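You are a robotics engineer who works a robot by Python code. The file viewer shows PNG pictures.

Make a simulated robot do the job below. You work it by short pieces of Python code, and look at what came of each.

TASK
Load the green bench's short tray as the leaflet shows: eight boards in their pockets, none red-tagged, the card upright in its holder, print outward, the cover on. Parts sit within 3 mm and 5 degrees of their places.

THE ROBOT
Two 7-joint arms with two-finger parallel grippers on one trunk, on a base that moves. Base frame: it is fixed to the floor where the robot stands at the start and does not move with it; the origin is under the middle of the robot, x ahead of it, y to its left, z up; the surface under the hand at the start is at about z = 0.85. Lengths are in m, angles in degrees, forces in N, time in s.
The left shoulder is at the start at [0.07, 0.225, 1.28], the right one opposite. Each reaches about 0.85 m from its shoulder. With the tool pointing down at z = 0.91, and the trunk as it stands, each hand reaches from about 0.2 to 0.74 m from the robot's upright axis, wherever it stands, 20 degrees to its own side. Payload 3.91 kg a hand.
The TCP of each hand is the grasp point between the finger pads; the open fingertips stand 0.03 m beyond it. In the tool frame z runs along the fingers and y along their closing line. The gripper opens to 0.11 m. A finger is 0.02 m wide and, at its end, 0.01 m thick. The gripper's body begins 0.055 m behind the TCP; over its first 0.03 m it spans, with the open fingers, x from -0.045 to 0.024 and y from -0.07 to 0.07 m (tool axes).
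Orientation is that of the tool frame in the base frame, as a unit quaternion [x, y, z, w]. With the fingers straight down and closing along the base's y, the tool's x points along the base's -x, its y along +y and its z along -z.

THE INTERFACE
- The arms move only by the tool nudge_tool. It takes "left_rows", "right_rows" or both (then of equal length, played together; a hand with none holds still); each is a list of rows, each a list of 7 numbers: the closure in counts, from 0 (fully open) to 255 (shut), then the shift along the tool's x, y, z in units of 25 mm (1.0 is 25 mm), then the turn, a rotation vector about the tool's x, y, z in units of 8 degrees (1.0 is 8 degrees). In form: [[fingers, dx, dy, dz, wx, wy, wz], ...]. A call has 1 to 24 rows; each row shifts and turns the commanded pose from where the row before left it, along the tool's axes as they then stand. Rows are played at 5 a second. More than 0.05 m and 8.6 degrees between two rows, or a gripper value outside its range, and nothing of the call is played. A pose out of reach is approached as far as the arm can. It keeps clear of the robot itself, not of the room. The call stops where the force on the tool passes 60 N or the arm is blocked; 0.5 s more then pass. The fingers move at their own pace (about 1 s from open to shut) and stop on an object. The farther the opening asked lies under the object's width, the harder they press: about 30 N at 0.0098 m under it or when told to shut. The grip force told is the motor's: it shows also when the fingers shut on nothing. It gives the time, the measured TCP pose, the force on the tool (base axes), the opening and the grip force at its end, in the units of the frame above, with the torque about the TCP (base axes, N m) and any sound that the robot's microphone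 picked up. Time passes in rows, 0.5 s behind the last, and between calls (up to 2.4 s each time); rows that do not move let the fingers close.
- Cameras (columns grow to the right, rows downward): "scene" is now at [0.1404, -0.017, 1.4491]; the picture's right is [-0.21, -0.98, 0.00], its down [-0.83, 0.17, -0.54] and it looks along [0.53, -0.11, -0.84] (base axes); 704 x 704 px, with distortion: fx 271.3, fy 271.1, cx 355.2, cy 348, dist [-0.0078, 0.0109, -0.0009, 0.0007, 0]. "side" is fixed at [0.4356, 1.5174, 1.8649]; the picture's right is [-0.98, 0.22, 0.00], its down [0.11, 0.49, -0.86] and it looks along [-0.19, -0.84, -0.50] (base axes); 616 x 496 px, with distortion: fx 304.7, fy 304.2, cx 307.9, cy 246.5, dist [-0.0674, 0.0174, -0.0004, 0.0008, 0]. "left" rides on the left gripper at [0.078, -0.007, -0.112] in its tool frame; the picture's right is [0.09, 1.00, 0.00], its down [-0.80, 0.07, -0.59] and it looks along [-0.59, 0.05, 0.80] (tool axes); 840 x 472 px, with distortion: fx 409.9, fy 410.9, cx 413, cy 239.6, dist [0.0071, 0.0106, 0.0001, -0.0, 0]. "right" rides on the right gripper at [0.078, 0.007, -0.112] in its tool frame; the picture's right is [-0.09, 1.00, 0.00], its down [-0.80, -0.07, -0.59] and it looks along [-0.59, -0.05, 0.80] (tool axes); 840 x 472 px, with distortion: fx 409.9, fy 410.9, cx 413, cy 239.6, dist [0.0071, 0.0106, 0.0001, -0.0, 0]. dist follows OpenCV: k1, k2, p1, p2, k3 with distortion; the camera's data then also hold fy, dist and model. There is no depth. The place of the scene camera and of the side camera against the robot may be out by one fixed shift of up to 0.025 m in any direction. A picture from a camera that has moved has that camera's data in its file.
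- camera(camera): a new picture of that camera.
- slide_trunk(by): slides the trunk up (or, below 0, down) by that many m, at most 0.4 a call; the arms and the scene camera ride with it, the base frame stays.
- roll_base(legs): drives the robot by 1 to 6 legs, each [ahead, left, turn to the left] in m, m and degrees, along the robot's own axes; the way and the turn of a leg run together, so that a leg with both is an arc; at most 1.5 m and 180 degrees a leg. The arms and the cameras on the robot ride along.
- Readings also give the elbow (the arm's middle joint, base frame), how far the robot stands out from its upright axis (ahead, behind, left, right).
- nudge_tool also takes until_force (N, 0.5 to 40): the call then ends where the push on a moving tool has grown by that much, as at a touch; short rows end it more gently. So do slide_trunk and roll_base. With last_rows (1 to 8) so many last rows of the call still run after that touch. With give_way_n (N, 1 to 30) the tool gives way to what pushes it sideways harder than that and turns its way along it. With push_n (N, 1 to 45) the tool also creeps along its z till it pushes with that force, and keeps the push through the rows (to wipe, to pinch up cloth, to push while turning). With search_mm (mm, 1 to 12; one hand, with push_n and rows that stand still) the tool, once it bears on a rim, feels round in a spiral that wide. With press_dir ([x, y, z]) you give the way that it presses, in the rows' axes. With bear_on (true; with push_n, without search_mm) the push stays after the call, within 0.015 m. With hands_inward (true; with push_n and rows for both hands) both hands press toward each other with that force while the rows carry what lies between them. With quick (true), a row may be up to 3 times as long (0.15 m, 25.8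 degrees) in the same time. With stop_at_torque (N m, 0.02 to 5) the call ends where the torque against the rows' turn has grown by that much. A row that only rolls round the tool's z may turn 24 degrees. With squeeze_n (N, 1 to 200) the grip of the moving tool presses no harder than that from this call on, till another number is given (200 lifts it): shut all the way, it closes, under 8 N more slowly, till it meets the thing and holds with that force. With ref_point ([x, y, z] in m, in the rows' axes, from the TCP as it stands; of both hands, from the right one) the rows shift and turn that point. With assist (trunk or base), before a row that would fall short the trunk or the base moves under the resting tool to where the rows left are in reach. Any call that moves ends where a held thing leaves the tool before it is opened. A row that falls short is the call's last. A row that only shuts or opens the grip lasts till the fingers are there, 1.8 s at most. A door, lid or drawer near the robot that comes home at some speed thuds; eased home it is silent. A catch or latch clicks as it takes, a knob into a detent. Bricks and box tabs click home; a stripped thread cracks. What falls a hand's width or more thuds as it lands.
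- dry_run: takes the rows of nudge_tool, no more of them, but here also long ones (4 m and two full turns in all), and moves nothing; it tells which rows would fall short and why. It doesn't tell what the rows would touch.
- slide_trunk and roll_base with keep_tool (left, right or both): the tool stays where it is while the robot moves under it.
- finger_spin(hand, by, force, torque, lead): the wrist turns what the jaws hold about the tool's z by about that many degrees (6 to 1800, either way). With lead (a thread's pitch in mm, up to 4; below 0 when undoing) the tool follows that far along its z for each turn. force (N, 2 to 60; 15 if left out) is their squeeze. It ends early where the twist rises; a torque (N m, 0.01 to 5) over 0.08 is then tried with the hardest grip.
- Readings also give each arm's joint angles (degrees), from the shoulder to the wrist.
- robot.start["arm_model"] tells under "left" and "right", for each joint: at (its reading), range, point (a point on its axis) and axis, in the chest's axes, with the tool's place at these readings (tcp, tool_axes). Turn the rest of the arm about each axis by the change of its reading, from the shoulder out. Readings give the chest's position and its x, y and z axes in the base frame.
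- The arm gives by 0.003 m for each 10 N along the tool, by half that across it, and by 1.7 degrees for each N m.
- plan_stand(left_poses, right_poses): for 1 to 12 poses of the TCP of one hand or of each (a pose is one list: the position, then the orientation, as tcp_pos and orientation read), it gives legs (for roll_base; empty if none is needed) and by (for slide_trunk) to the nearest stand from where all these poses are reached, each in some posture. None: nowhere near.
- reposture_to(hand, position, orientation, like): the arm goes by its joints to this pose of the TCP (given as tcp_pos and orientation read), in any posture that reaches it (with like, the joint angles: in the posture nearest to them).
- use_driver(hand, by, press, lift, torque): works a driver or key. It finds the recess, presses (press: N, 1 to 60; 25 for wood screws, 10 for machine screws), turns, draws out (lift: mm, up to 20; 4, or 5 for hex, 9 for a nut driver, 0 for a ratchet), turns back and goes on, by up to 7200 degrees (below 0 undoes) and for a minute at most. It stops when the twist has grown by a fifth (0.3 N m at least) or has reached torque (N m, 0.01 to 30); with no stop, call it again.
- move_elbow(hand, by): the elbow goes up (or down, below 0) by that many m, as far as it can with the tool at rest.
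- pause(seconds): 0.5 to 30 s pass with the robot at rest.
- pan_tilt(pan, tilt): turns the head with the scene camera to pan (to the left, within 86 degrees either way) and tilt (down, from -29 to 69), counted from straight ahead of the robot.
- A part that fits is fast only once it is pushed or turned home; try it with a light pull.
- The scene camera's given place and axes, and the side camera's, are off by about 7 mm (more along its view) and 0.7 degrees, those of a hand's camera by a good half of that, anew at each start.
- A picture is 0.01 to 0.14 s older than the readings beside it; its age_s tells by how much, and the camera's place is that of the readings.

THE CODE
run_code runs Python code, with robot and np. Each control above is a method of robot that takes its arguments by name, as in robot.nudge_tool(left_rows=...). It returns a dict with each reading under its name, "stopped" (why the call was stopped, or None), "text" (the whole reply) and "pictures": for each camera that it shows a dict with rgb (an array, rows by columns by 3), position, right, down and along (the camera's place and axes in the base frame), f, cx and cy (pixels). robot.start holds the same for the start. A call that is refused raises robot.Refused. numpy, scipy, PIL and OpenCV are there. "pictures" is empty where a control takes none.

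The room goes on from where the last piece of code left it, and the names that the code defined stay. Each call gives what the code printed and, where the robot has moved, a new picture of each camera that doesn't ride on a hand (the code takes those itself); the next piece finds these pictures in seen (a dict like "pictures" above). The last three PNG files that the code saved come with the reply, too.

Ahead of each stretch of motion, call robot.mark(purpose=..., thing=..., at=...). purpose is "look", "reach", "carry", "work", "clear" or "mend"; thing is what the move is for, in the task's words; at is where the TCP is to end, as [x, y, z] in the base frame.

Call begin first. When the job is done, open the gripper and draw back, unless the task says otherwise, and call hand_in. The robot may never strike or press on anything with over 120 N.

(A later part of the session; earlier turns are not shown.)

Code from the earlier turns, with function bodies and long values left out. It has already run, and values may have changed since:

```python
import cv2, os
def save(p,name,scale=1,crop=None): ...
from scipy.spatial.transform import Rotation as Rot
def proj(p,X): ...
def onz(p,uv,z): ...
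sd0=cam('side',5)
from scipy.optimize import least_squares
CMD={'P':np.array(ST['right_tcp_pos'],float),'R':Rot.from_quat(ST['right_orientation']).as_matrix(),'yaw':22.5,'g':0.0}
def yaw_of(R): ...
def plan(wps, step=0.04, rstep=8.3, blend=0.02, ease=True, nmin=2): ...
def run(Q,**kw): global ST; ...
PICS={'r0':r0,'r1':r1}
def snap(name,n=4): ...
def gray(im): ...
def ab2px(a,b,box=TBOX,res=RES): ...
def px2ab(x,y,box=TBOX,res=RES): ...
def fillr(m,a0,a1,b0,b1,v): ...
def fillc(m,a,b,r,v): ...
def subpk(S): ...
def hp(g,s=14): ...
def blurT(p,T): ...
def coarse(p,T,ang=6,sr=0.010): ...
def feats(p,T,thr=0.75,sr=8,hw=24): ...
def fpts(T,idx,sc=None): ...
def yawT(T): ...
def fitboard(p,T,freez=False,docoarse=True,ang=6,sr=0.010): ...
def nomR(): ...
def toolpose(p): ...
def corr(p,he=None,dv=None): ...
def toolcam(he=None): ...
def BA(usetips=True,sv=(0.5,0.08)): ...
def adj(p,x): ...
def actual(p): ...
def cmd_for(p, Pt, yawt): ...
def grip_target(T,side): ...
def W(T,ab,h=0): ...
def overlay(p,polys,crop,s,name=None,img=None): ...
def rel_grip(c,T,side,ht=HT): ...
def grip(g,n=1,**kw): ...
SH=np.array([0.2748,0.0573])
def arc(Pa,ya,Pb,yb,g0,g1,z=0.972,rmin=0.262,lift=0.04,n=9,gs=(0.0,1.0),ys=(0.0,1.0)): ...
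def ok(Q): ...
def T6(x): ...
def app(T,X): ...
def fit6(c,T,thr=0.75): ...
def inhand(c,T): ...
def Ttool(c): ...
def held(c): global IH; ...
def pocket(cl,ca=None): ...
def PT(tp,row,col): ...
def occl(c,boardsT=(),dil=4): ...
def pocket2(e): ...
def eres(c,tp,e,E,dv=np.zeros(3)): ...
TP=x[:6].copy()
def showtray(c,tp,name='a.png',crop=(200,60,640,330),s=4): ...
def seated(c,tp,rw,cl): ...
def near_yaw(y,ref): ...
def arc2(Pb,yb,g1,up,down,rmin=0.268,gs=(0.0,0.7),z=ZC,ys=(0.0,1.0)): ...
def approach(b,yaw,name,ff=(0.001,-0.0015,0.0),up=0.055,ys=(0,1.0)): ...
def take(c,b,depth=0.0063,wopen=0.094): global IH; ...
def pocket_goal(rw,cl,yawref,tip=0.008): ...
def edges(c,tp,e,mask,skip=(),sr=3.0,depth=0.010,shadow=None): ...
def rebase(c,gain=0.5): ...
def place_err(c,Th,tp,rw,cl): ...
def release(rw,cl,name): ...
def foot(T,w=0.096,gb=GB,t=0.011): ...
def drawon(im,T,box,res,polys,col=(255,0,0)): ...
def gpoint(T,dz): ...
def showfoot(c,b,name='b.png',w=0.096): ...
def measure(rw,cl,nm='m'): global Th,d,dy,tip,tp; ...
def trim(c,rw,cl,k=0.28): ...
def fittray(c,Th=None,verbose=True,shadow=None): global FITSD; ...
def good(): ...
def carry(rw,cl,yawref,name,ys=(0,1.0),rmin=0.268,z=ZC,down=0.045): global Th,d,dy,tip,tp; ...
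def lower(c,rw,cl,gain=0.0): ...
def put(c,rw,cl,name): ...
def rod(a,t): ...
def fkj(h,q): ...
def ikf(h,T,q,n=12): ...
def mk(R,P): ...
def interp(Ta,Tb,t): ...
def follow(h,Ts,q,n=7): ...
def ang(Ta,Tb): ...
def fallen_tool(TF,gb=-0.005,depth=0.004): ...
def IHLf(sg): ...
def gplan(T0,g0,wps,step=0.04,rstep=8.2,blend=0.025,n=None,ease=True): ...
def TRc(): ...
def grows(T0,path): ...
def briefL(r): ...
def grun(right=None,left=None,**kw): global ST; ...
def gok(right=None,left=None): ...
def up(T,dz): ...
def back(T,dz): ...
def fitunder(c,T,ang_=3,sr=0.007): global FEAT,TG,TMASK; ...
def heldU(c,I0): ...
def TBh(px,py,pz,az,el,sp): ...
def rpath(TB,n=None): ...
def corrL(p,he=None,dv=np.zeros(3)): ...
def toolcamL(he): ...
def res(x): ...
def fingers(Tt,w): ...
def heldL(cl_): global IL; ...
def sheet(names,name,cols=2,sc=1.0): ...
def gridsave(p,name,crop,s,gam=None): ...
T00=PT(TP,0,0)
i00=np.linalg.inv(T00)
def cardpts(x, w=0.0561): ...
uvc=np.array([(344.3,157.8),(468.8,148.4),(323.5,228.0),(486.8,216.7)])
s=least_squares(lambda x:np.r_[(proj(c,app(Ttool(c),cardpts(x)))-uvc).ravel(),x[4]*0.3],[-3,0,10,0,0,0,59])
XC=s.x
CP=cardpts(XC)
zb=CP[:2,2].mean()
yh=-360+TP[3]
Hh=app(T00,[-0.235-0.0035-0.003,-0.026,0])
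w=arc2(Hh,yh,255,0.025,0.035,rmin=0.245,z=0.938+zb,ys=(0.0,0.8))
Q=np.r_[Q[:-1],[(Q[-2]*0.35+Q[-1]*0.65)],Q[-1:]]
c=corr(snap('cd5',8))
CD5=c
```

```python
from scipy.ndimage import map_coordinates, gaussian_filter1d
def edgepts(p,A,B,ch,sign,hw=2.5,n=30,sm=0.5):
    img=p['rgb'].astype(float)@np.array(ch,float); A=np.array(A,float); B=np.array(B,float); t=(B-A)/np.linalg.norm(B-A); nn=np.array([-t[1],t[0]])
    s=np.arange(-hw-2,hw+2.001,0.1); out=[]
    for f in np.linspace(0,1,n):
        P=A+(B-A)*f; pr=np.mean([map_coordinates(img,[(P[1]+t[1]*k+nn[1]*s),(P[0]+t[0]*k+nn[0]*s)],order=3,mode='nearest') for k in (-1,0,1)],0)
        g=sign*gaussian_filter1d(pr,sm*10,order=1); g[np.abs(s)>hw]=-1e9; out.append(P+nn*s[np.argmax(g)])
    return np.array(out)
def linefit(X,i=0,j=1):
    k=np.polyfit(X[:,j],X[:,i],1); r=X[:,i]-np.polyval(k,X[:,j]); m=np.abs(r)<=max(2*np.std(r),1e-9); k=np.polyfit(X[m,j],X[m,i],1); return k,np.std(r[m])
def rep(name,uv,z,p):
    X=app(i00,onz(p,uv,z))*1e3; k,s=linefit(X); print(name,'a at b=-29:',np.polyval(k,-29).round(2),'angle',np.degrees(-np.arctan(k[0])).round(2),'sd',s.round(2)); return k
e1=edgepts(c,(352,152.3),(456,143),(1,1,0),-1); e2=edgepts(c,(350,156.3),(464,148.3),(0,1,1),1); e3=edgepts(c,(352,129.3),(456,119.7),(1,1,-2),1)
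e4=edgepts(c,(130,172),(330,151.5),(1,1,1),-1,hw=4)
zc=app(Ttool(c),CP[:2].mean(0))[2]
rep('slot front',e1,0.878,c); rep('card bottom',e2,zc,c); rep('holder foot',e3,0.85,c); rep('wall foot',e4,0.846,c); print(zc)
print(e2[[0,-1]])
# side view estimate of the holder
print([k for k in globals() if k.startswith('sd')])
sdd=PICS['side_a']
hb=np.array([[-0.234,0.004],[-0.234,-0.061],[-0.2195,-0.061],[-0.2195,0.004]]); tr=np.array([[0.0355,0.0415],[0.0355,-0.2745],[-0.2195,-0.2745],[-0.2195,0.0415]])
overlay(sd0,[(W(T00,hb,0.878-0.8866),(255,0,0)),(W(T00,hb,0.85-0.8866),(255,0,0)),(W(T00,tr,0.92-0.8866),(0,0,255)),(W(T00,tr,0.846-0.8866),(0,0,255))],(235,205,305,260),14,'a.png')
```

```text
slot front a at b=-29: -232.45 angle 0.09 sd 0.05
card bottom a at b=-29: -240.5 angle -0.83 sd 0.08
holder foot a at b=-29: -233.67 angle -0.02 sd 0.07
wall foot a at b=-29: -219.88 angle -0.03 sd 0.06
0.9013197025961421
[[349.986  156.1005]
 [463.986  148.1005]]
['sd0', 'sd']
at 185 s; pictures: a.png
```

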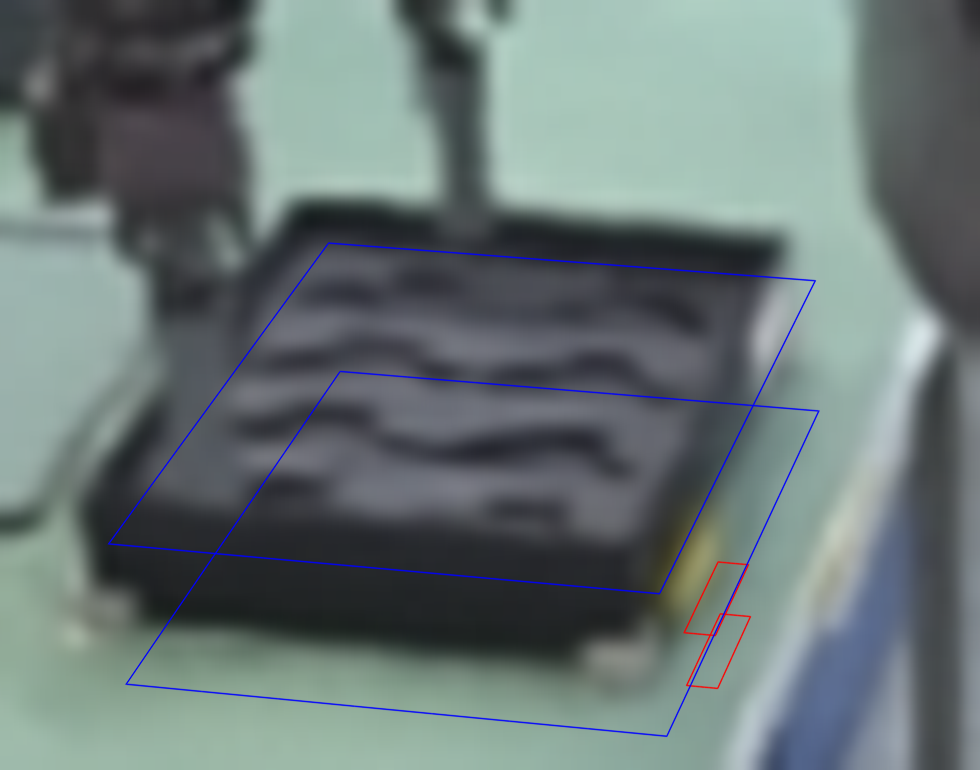

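```python
rebase(c,0.0); R0=T00[:3,:3]
G=CMD['P']+R0@[0.0080,-0.0022,-0.0090]; y0=CMD['yaw']; P0=CMD['P'].copy()
Q=np.array([np.r_[P0[:2]+(G-P0)[:2]*k,P0[2]+(G-P0)[2]*f,y0+0.8*k,255] for k,f in ((0.5,0.25),(0.9,0.65),(1,1))])
r=run(Q); c=corr(snap('cd6',8)); CD6=c; gridsave(c,'b.png',(320,100,490,200),9)
print(app(i00,c['P']),yaw_of(c['Rt']),c['Rt'][:,2])
```

```text
t 186.0 stop None tcp [0.1946, -0.1485, 0.9597] q [0.192, 0.981, -0.001, -0.002] F [0.4, -0.5, 0.2] w 0.0554 gf 9.8 J [-3.8, 114.3, -131.1, 136.0, 41.2, -10.2, 105.0]
    ["right joints allow a turn about the tool's z of: [70.0, -280.0]"]
[-0.2348 -0.0259  0.0716] -22.04035167416003 [-0.005 -0.002 -1.   ]
at 186 s; pictures: scene, side, b.png
```

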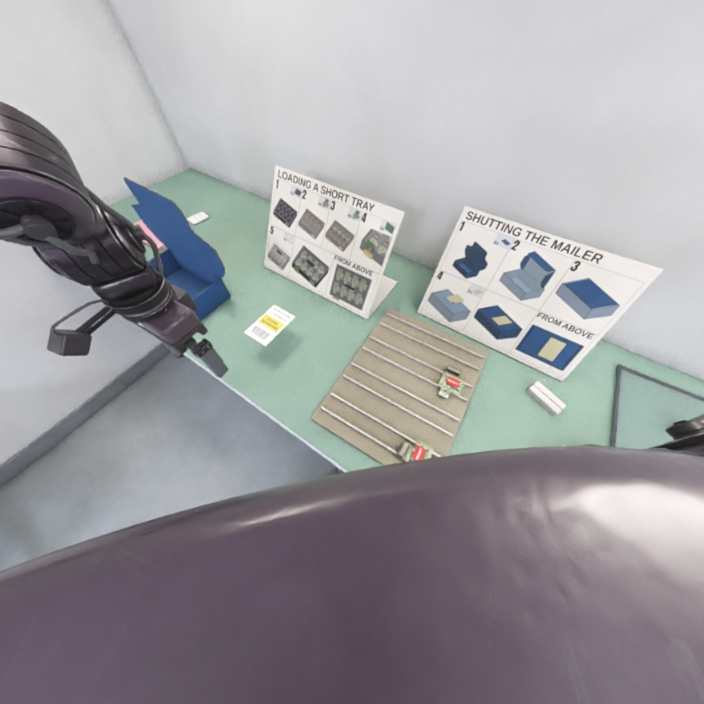

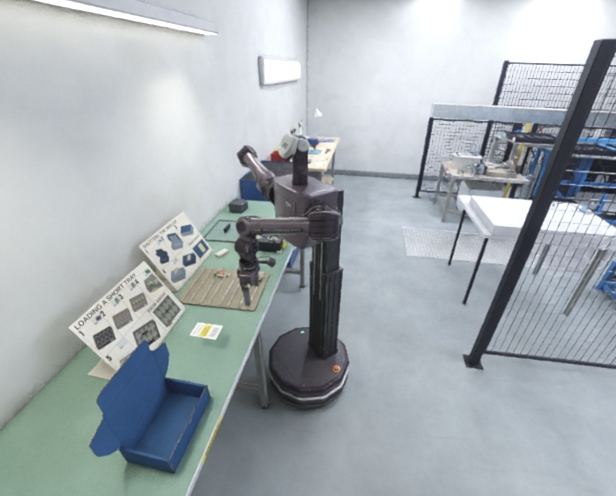

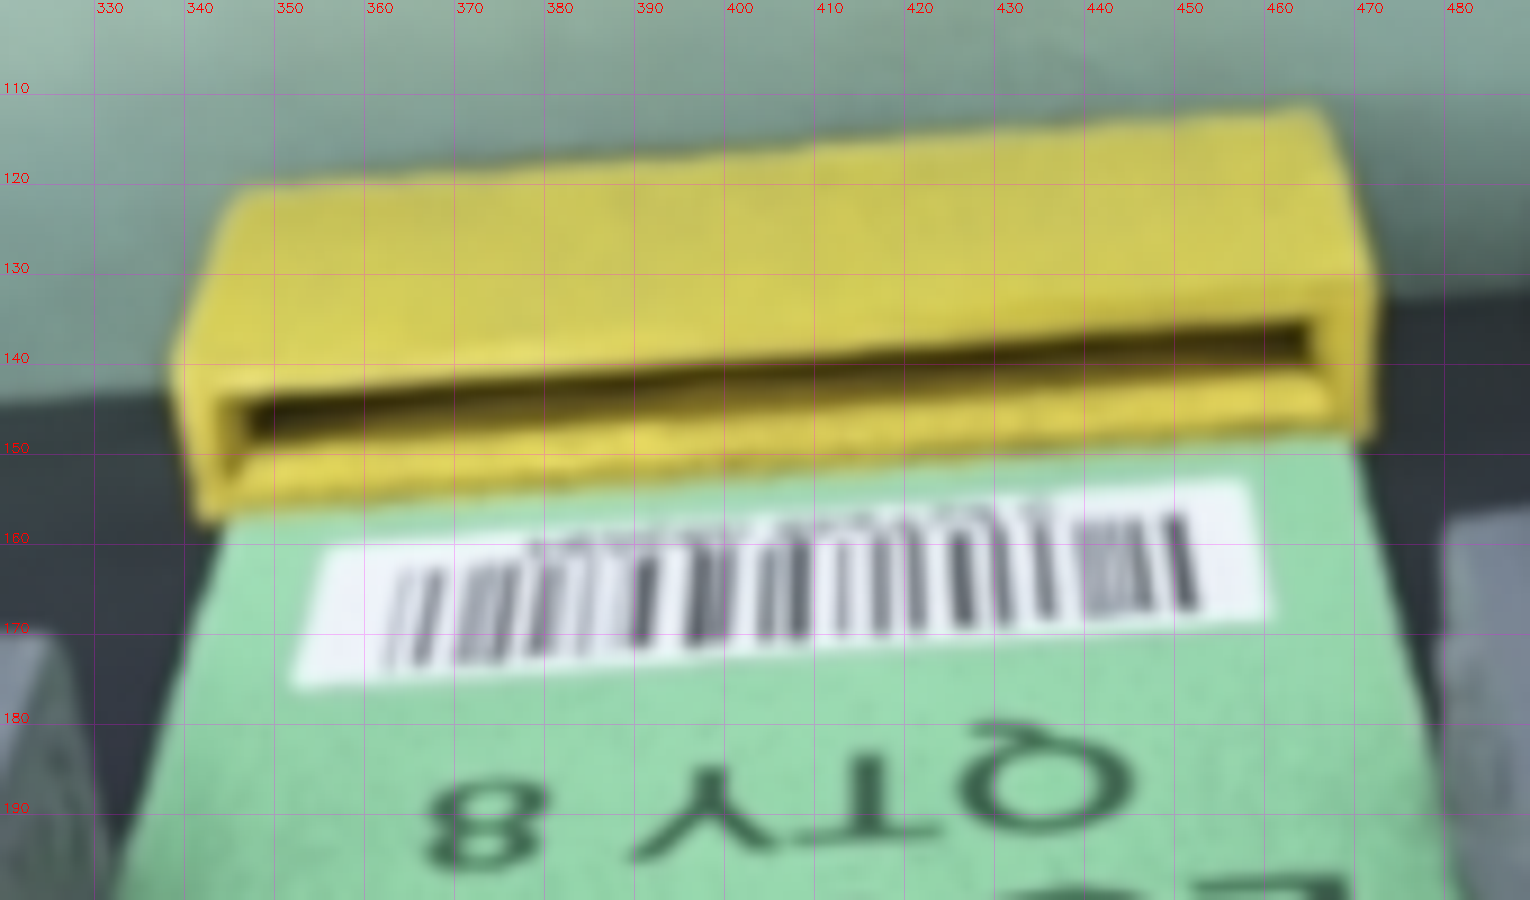

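```python
for z in (0.872,0.876,0.88,0.884):
    X=app(i00,onz(c,[(338.5,140),(472.8,130.5),(341.3,157.8),(472,148.5)],z))*1e3; Y=app(i00,onz(c,[(343.5,143.5),(465.3,134.7),(346.5,150),(465,140.7),(344.5,154.5),(467.5,146)],z))*1e3
    print(z,'outer',X[:,:2].round(1).tolist(),'centre',X.mean(0)[:2].round(2),'mouth',Y[:,:2].round(1).tolist())
e4=edgepts(c,(130,160.5),(330,143),(1,1,1),-1,hw=5); rep('wall foot',e4,0.846,c)
e1=edgepts(c,(352,143),(456,135.5),(1,1,0),-1); rep('slot front',e1,0.88,c)
e2=edgepts(c,(350,156.3),(464,148.3),(-1,0,1),1); zc=app(Ttool(c),CP[:2].mean(0))[2]; rep('card bottom',e2,zc,c); print(zc,e2[[0,-1]])
print('card',(app(i00@Ttool(c),CP)*1e3).round(1).tolist())
print('card corners',(app(i00,onz(c,[(344.5,156.8),(469.5,148)],zc))*1e3).round(1).tolist())
# parallax against bench-level and insert-level features
g5=cv2.cvtColor(CD5['rgb'],cv2.COLOR_RGB2GRAY); g6=cv2.cvtColor(c['rgb'],cv2.COLOR_RGB2GRAY)
gridsave(c,'a.png',(470,100,590,240),9); gridsave(CD5,'c.png',(470,100,590,240),9)
```

```text
0.872 outer [[-232.6, -60.4], [-232.6, 5.8], [-223.1, -60.7], [-223.3, 5.5]] centre [-227.9   -27.45] mouth [[-230.6, -58.2], [-230.8, 2.1], [-227.1, -57.3], [-227.7, 2.0], [-224.8, -58.8], [-224.8, 3.2]]
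0.876 outer [[-234.2, -59.5], [-234.2, 5.3], [-224.9, -59.8], [-225.1, 5.0]] centre [-229.62  -27.22] mouth [[-232.3, -57.4], [-232.4, 1.8], [-228.8, -56.5], [-229.4, 1.6], [-226.5, -57.9], [-226.6, 2.8]]
0.88 outer [[-235.8, -58.5], [-235.9, 4.9], [-226.7, -58.9], [-226.9, 4.6]] centre [-231.33  -27.  ] mouth [[-233.9, -56.5], [-234.1, 1.4], [-230.5, -55.6], [-231.1, 1.2], [-228.3, -57.0], [-228.4, 2.4]]
0.884 outer [[-237.4, -57.6], [-237.5, 4.4], [-228.5, -57.9], [-228.7, 4.1]] centre [-233.04  -26.77] mouth [[-235.6, -55.6], [-235.7, 1.0], [-232.3, -54.8], [-232.8, 0.8], [-230.1, -56.1], [-230.1, 2.0]]
wall foot a at b=-29: -220.53 angle 0.16 sd 0.06
slot front a at b=-29: -233.87 angle 0.29 sd 0.04
card bottom a at b=-29: -233.17 angle 0.48 sd 0.06
0.8931362689115196 [[350.014  156.4995]
 [463.965  147.8012]]
card [[-232.6, -54.4, 6.8], [-232.9, 1.7, 6.4], [-232.2, -54.0, 61.6], [-232.5, 2.0, 61.2]]
card corners [[-233.0, -54.3, 6.6], [-233.2, 2.0, 6.6]]
at 186 s; pictures: a.png, c.png
```

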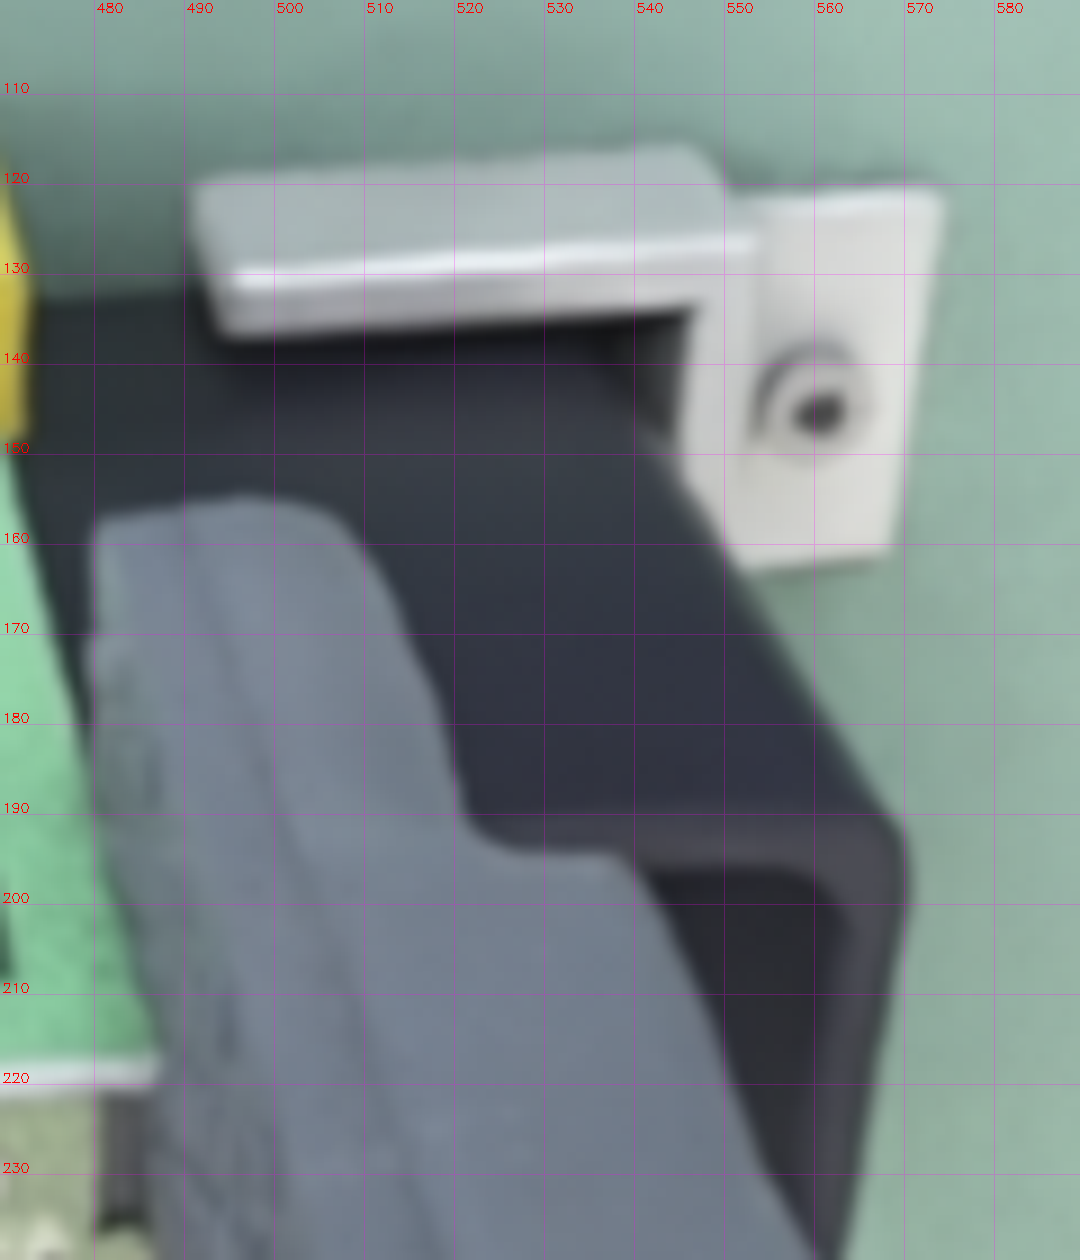

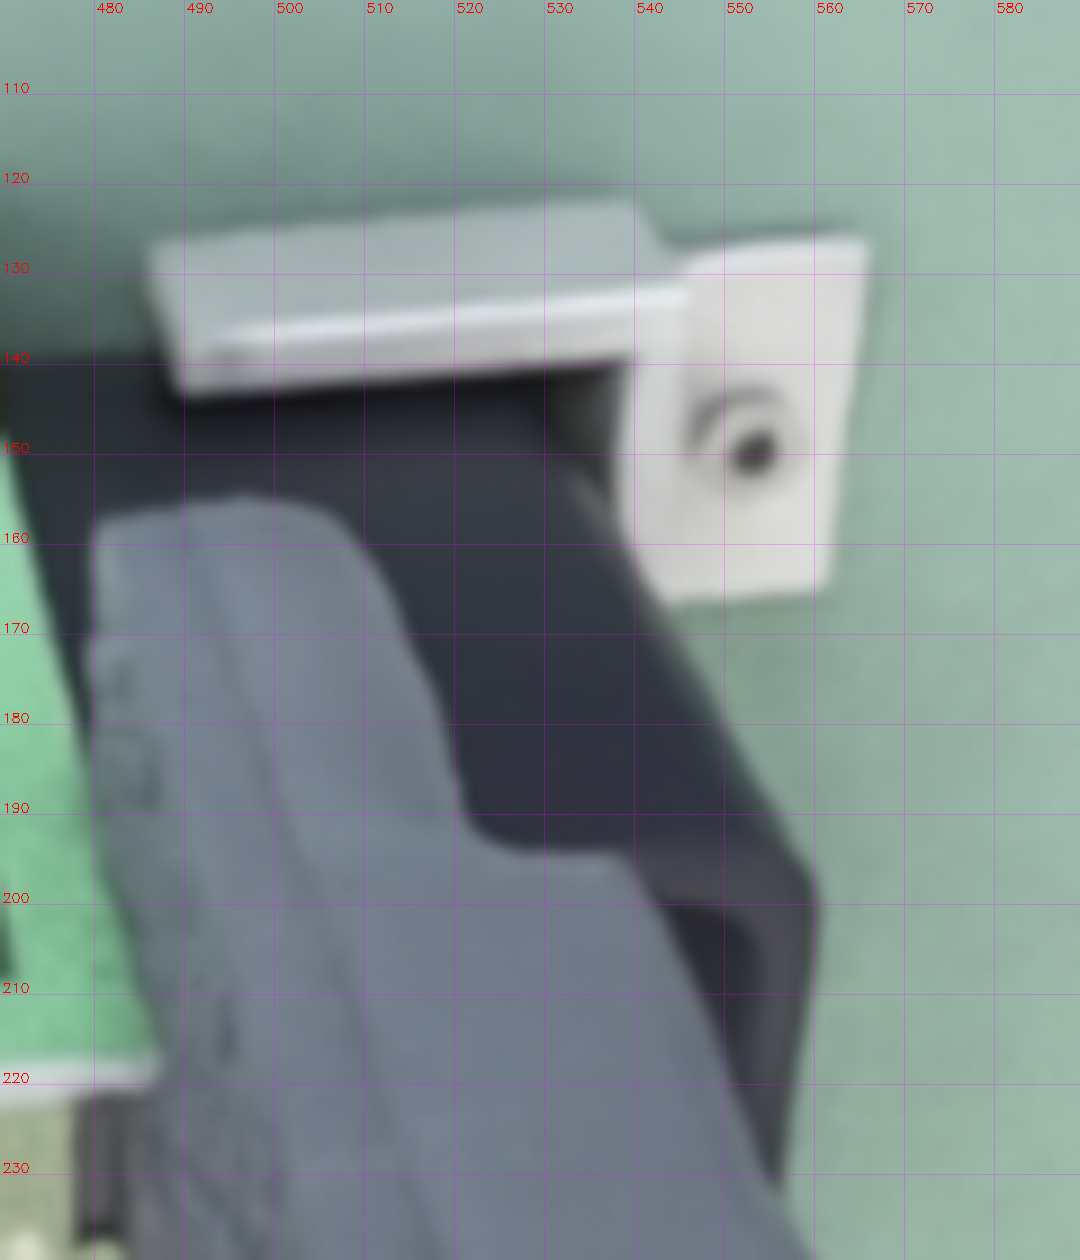

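```python
rebase(c,0.0)
G=CMD['P']+R0@[0.0025,-0.0010,-0.0115]; y0=CMD['yaw']; P0=CMD['P'].copy()
Q=np.array([np.r_[P0[:2]+(G-P0)[:2]*k,P0[2]+(G-P0)[2]*f,y0-0.25*k,255] for k,f in ((0.6,0.35),(1,0.75),(1,1))])
r=run(Q); c=corr(snap('cd7',8)); CD7=c; gridsave(c,'b.png',(320,100,490,200),9)
print(app(i00,c['P']),yaw_of(c['Rt']),c['Rt'][:,2])
```

```text
t 187.0 stop None tcp [0.1968, -0.1502, 0.9484] q [0.192, 0.981, -0.001, -0.002] F [0.1, -0.6, 1.1] w 0.0554 gf 10.0 J [-7.1, 110.8, -127.2, 134.1, 42.4, -12.1, 107.1]
    ["right joints allow a turn about the tool's z of: [70.0, -280.0]"]
[-0.2317 -0.0266  0.0607] -22.068622746908 [-0.001  -0.0018 -1.    ]
at 187 s; pictures: scene, side, b.png
```

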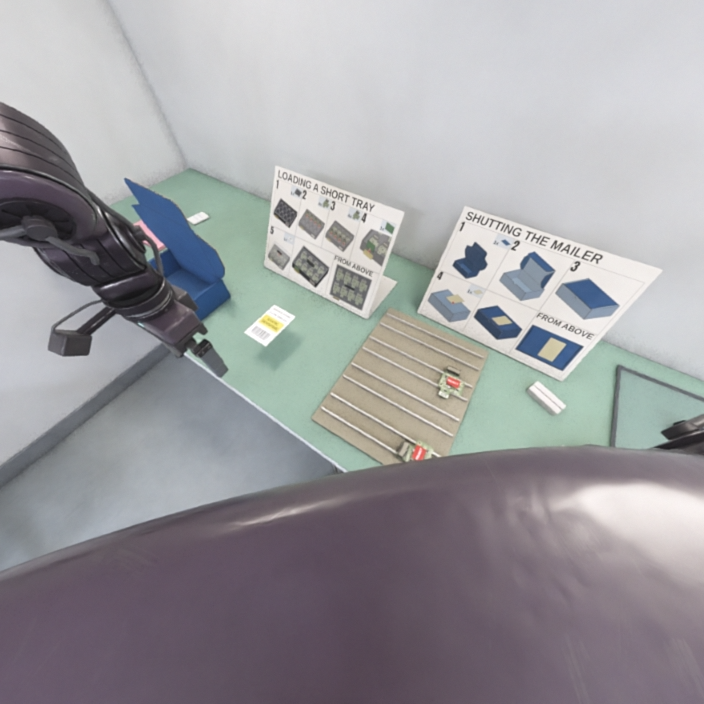

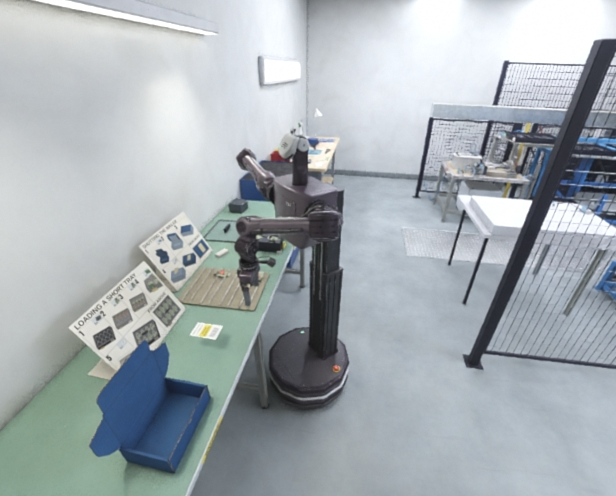

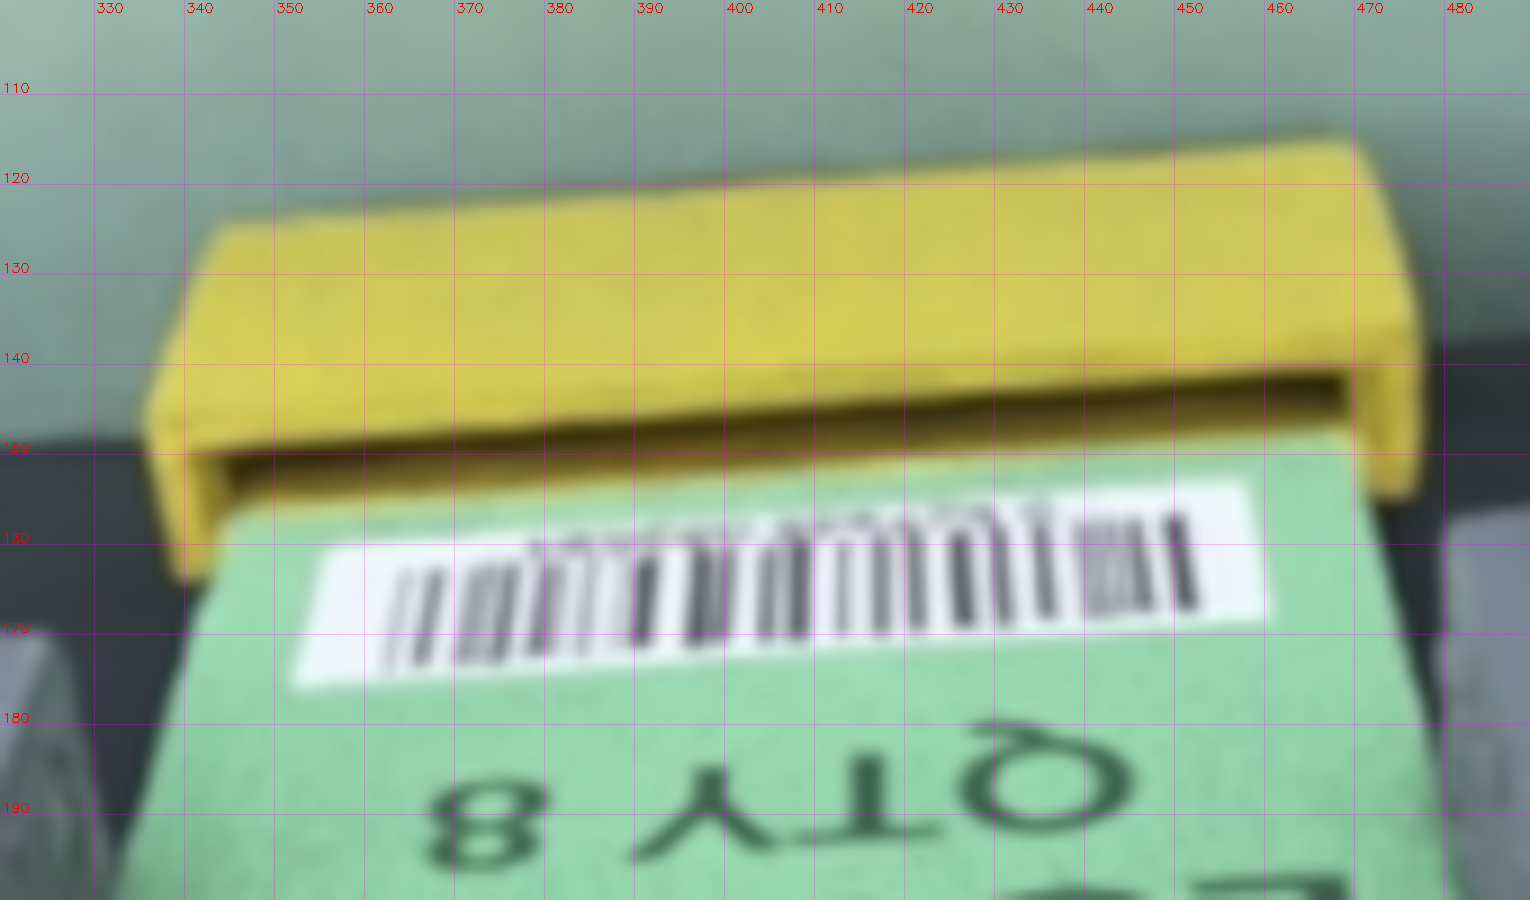

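```python
zc=app(Ttool(c),CP[:2].mean(0))[2]
for z in (0.874,0.877,0.88):
    X=app(i00,onz(c,[(335.5,146),(477.5,136),(339,164.3),(476.8,154.7)],z))*1e3; Y=app(i00,onz(c,[(341,150),(472.5,140)],z))*1e3; Z=app(i00,onz(c,[(344.5,156),(469.5,146.5)],z-0.0025))*1e3
    print(z,'outer',X[:,:2].round(1).tolist(),'centre',X.mean(0)[:2].round(2),'front',Y[:,:2].round(1).tolist(),'throat rear',Z[:,:2].round(1).tolist())
e4=edgepts(c,(130,166),(330,149),(1,1,1),-1,hw=5); rep('wall foot',e4,0.846,c)
print(zc,'card corners',(app(i00,onz(c,[(344.5,156.8),(469.5,148)],zc))*1e3).round(1).tolist())
```

```text
0.874 outer [[-231.7, -60.0], [-231.7, 5.8], [-222.3, -60.1], [-222.4, 5.7]] centre [-227.02  -27.17] front [[-229.5, -57.8], [-229.9, 3.6]] throat rear [[-225.3, -57.3], [-225.7, 2.5]]
0.877 outer [[-232.9, -59.3], [-232.9, 5.4], [-223.8, -59.4], [-223.8, 5.3]] centre [-228.37  -27.01] front [[-230.8, -57.2], [-231.2, 3.2]] throat rear [[-226.6, -56.6], [-227.0, 2.1]]
0.88 outer [[-234.2, -58.6], [-234.2, 5.0], [-225.2, -58.7], [-225.3, 4.9]] centre [-229.72  -26.85] front [[-232.1, -56.5], [-232.5, 2.8]] throat rear [[-228.0, -56.0], [-228.4, 1.8]]
wall foot a at b=-29: -218.89 angle 0.09 sd 0.08
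0.8823137637683977 card corners [[-229.8, -55.0, -4.2], [-229.8, 1.3, -4.2]]
at 187 s; pictures: none, as the robot has not moved
```

```python
rebase(c,0.0); P0=CMD['P'].copy()+R0@[0.0004,-0.0001,0]; y0=CMD['yaw']
zs=[2,4.5,7,10,14,18,22,25,27,29,31,33]
Q=np.array([np.r_[P0-[0,0,z/1e3],y0,255] for z in zs])
robot.mark(purpose='carry',thing='card',at=[float(P0[0]),float(P0[1]),float(P0[2]-0.03)])
r=run(Q,until_force=3.5); c=corr(snap('cd8',8)); CD8=c; gridsave(c,'b.png',(300,110,510,250),7)
print(app(i00,c['P']),yaw_of(c['Rt']),c['Rt'][:,2], 'bottom z',app(Ttool(c),CP[:2].mean(0))[2], r['right_moment'])
```

```text
t 188.1 stop stopped in row 3 (right hand): the force on the tool changed by as much as was asked; the commanded pose now lies on the row's line, as far along as the tool got tcp [0.1953, -0.1513, 0.9476] q [0.192, 0.981, -0.001, -0.001] F [1.0, 0.8, 3.0] w 0.0554 gf 9.8 J [-7.1, 110.7, -127.3, 134.0, 42.6, -12.1, 107.1]
    ["right joints allow a turn about the tool's z of: [70.0, -280.0]", "stopped in row 3 (right hand): the force on the tool changed by as much as was asked; the commanded pose now lies on the row's line, as far along as the tool got"]
[-0.232  -0.028   0.0606] -22.101385040953897 [-0.0018 -0.002  -1.    ] bottom z 0.8821623305579775 [-0.07, -0.05, 0.03]
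at 188 s; pictures: scene, side, b.png
```

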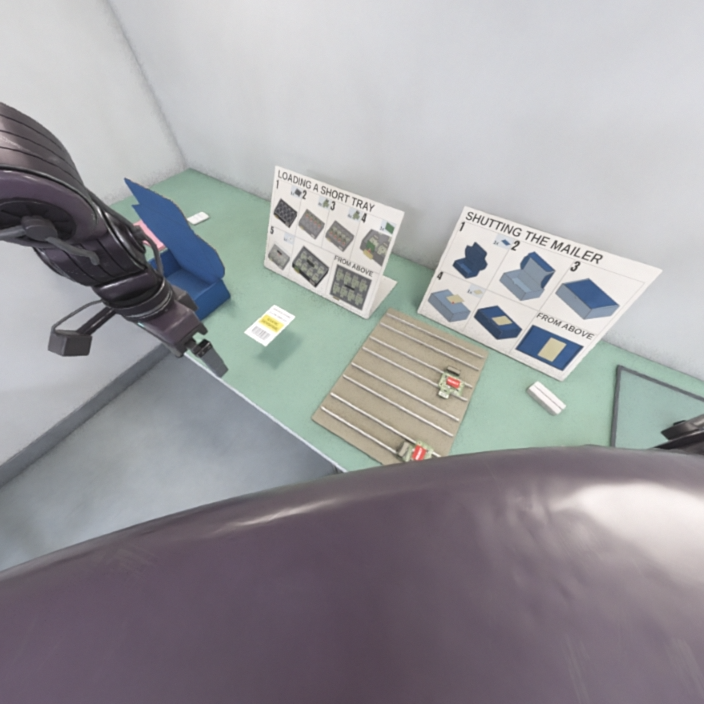

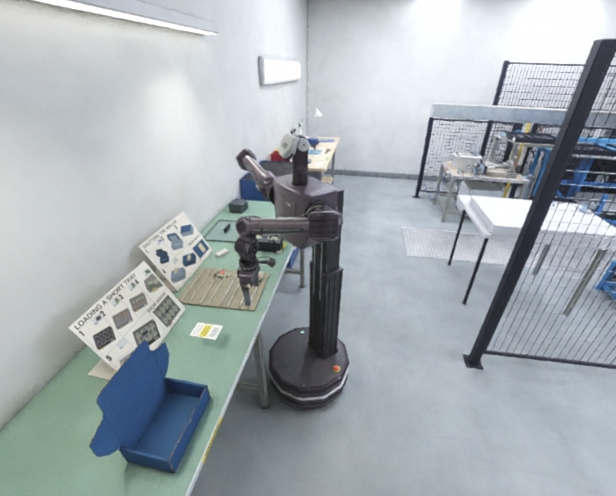

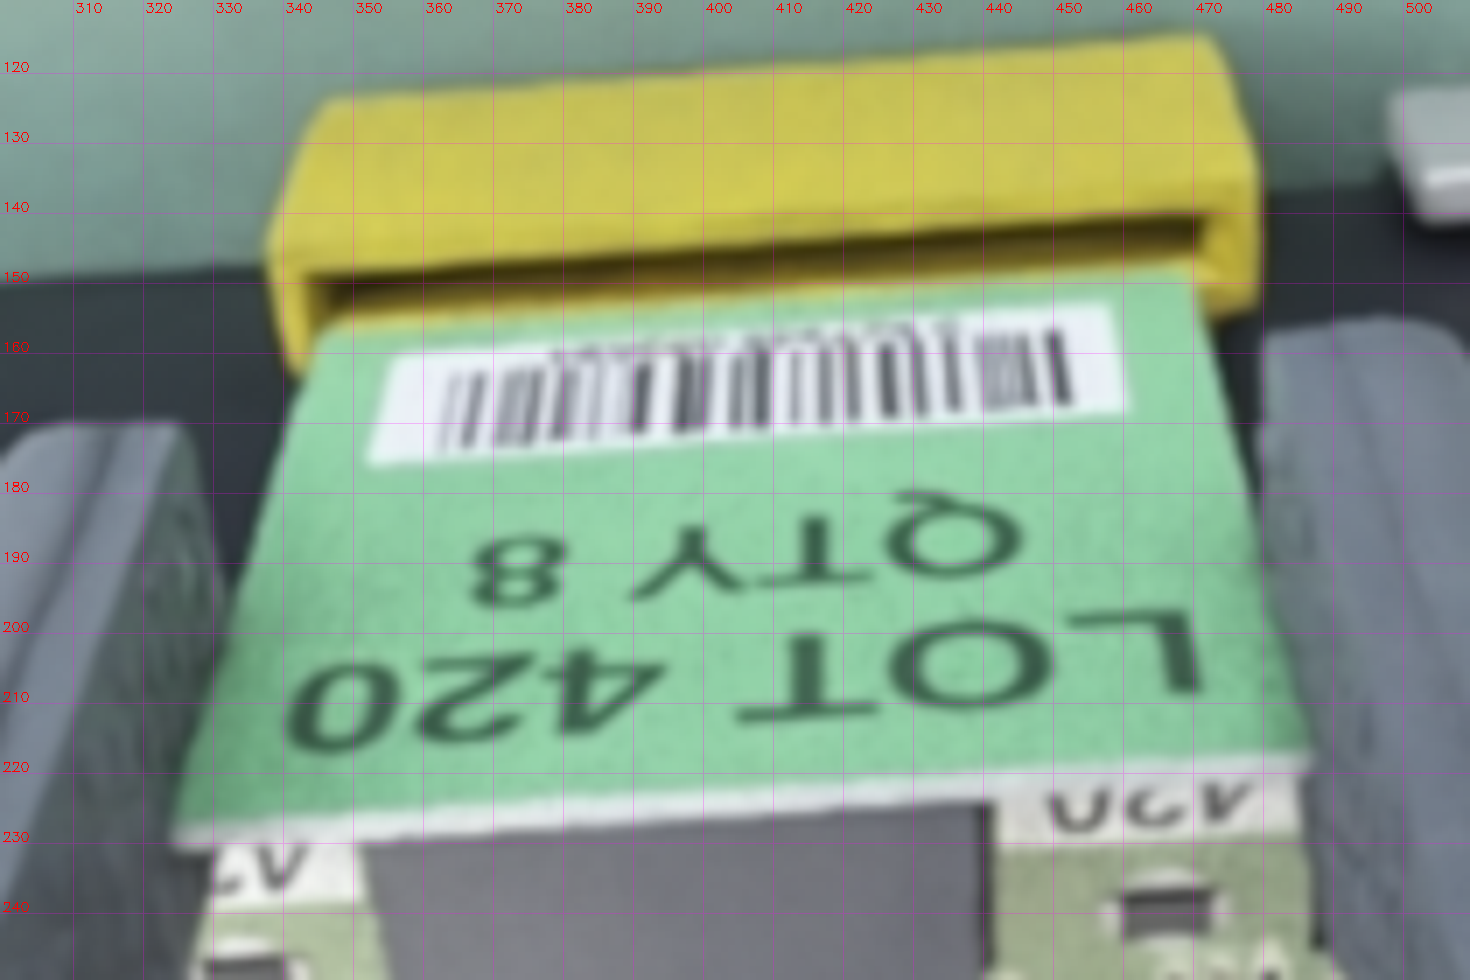

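```python
gridsave(c,'a.png',(330,125,380,175),20); gridsave(c,'b.png',(440,120,490,170),20)
zc=app(Ttool(c),CP[:2].mean(0))[2]
for z in (zc-0.001,zc,zc+0.001,zc+0.002):
    X=app(i00,onz(c,[(337.3,144.5),(479.8,135),(340.8,163),(479,153.7)],z))*1e3; Y=app(i00,onz(c,[(343,148.5),(474.5,139.3)],z))*1e3; Z=app(i00,onz(c,[(346,154.5),(471.3,146)],z-0.002))*1e3
    print(round(z,4),'outer',X[:,:2].round(1).tolist(),'centre',X.mean(0)[:2].round(2),'front',Y[:,:2].round(1).tolist(),'throat rear',Z[:,:2].round(1).tolist())
print(zc,'card corners',(app(i00,onz(c,[(344.5,156.8),(469.5,148)],zc))*1e3).round(1).tolist())
```

```text
0.8812 outer [[-235.8, -58.8], [-235.5, 4.4], [-226.8, -58.9], [-226.6, 4.3]] centre [-231.16  -27.23] front [[-233.7, -56.6], [-233.7, 2.1]] throat rear [[-229.8, -56.2], [-229.7, 1.0]]
0.8822 outer [[-236.2, -58.5], [-235.9, 4.3], [-227.2, -58.6], [-227.1, 4.1]] centre [-231.6   -27.18] front [[-234.1, -56.4], [-234.1, 2.0]] throat rear [[-230.3, -56.0], [-230.2, 0.9]]
0.8832 outer [[-236.6, -58.3], [-236.3, 4.2], [-227.7, -58.4], [-227.6, 4.0]] centre [-232.05  -27.14] front [[-234.6, -56.1], [-234.5, 1.9]] throat rear [[-230.7, -55.7], [-230.6, 0.8]]
0.8842 outer [[-237.0, -58.1], [-236.7, 4.0], [-228.2, -58.2], [-228.1, 3.9]] centre [-232.5   -27.09] front [[-235.0, -55.9], [-234.9, 1.8]] throat rear [[-231.2, -55.5], [-231.1, 0.7]]
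0.8821623305579775 card corners [[-230.1, -56.4, -4.4], [-230.2, -0.1, -4.4]]
at 188 s; pictures: a.png, b.png
```

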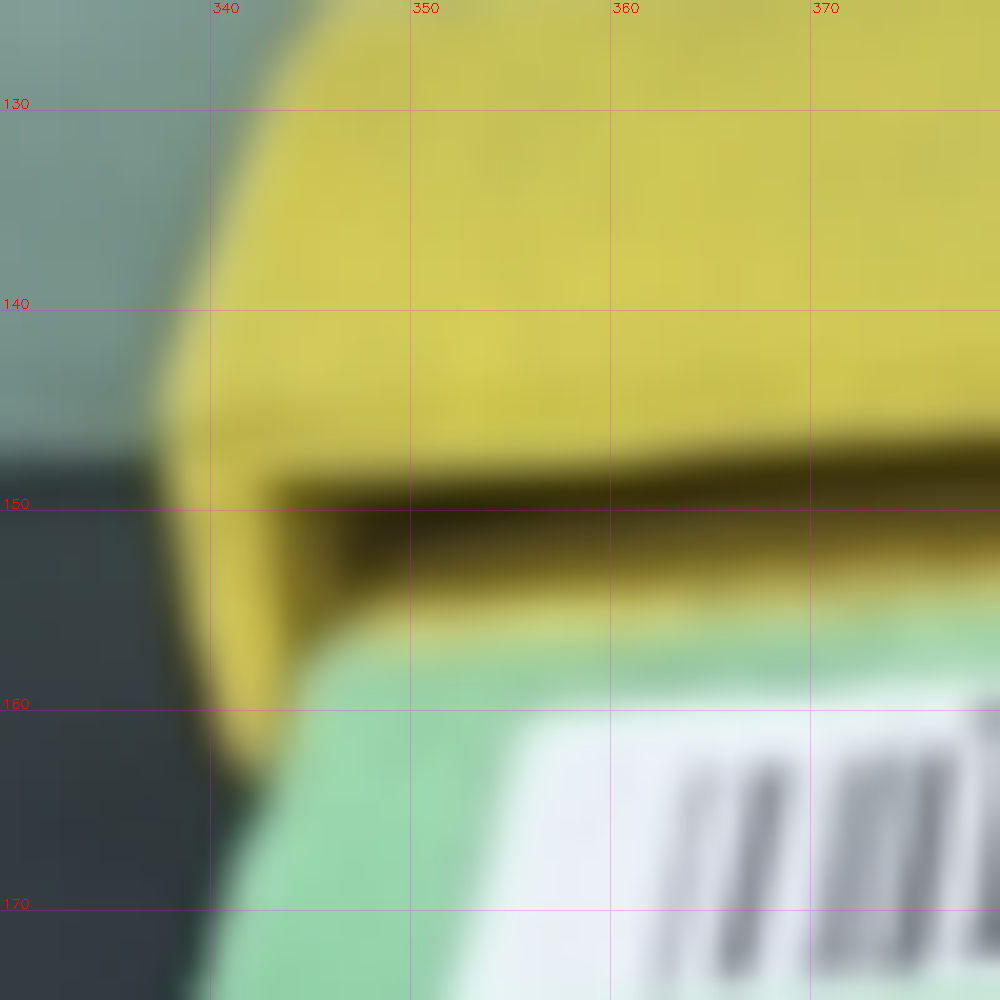

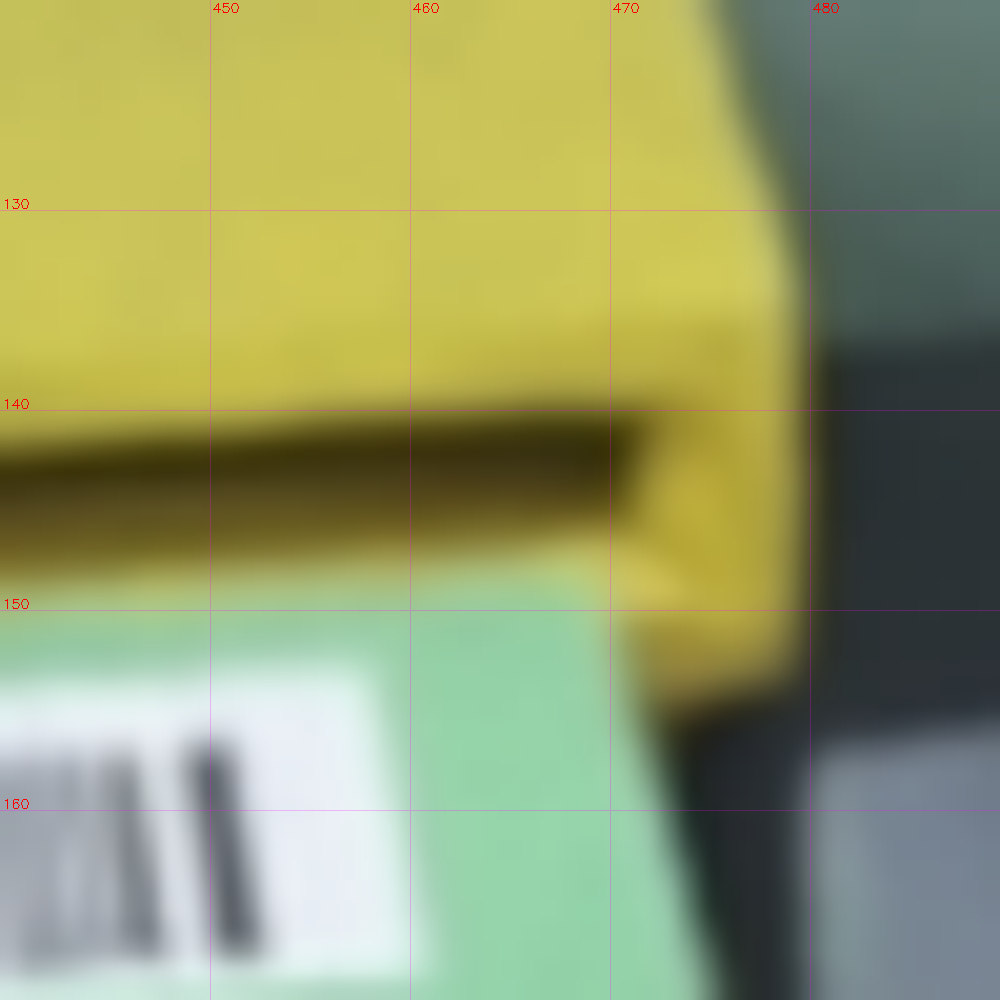

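```python
rebase(c,0.0); P0=CMD['P'].copy(); G=P0+R0@[-0.0022,0.0010,0.0]; y0=CMD['yaw']
Q=np.array([np.r_[P0+(G-P0)*k+[0,0,z],y0-0.1*k,255] for k,z in ((0.6,0.0006),(1,0.0))])
r=run(Q); c=corr(snap('cd9',8)); CD9=c; gridsave(c,'b.png',(320,100,490,200),9)
print(app(i00,c['P']),yaw_of(c['Rt']),c['Rt'][:,2], 'bottom z',app(Ttool(c),CP[:2].mean(0))[2], r['right_moment'])
```

```text
t 189.4 stop None tcp [0.195, -0.1496, 0.947] q [0.195, 0.981, 0.0, -0.002] F [-0.4, 0.7, -0.8] w 0.0554 gf 9.9 J [-7.0, 110.2, -127.7, 134.0, 43.0, -12.4, 107.3]
    ["right joints allow a turn about the tool's z of: [70.0, -280.0]"]
[-0.2358 -0.0275  0.0602] -22.603025362285695 [-0.0028 -0.0038 -1.    ] bottom z 0.8817647565646138 [-0.06, -0.01, -0.01]
at 189 s; pictures: scene, side, b.png
```

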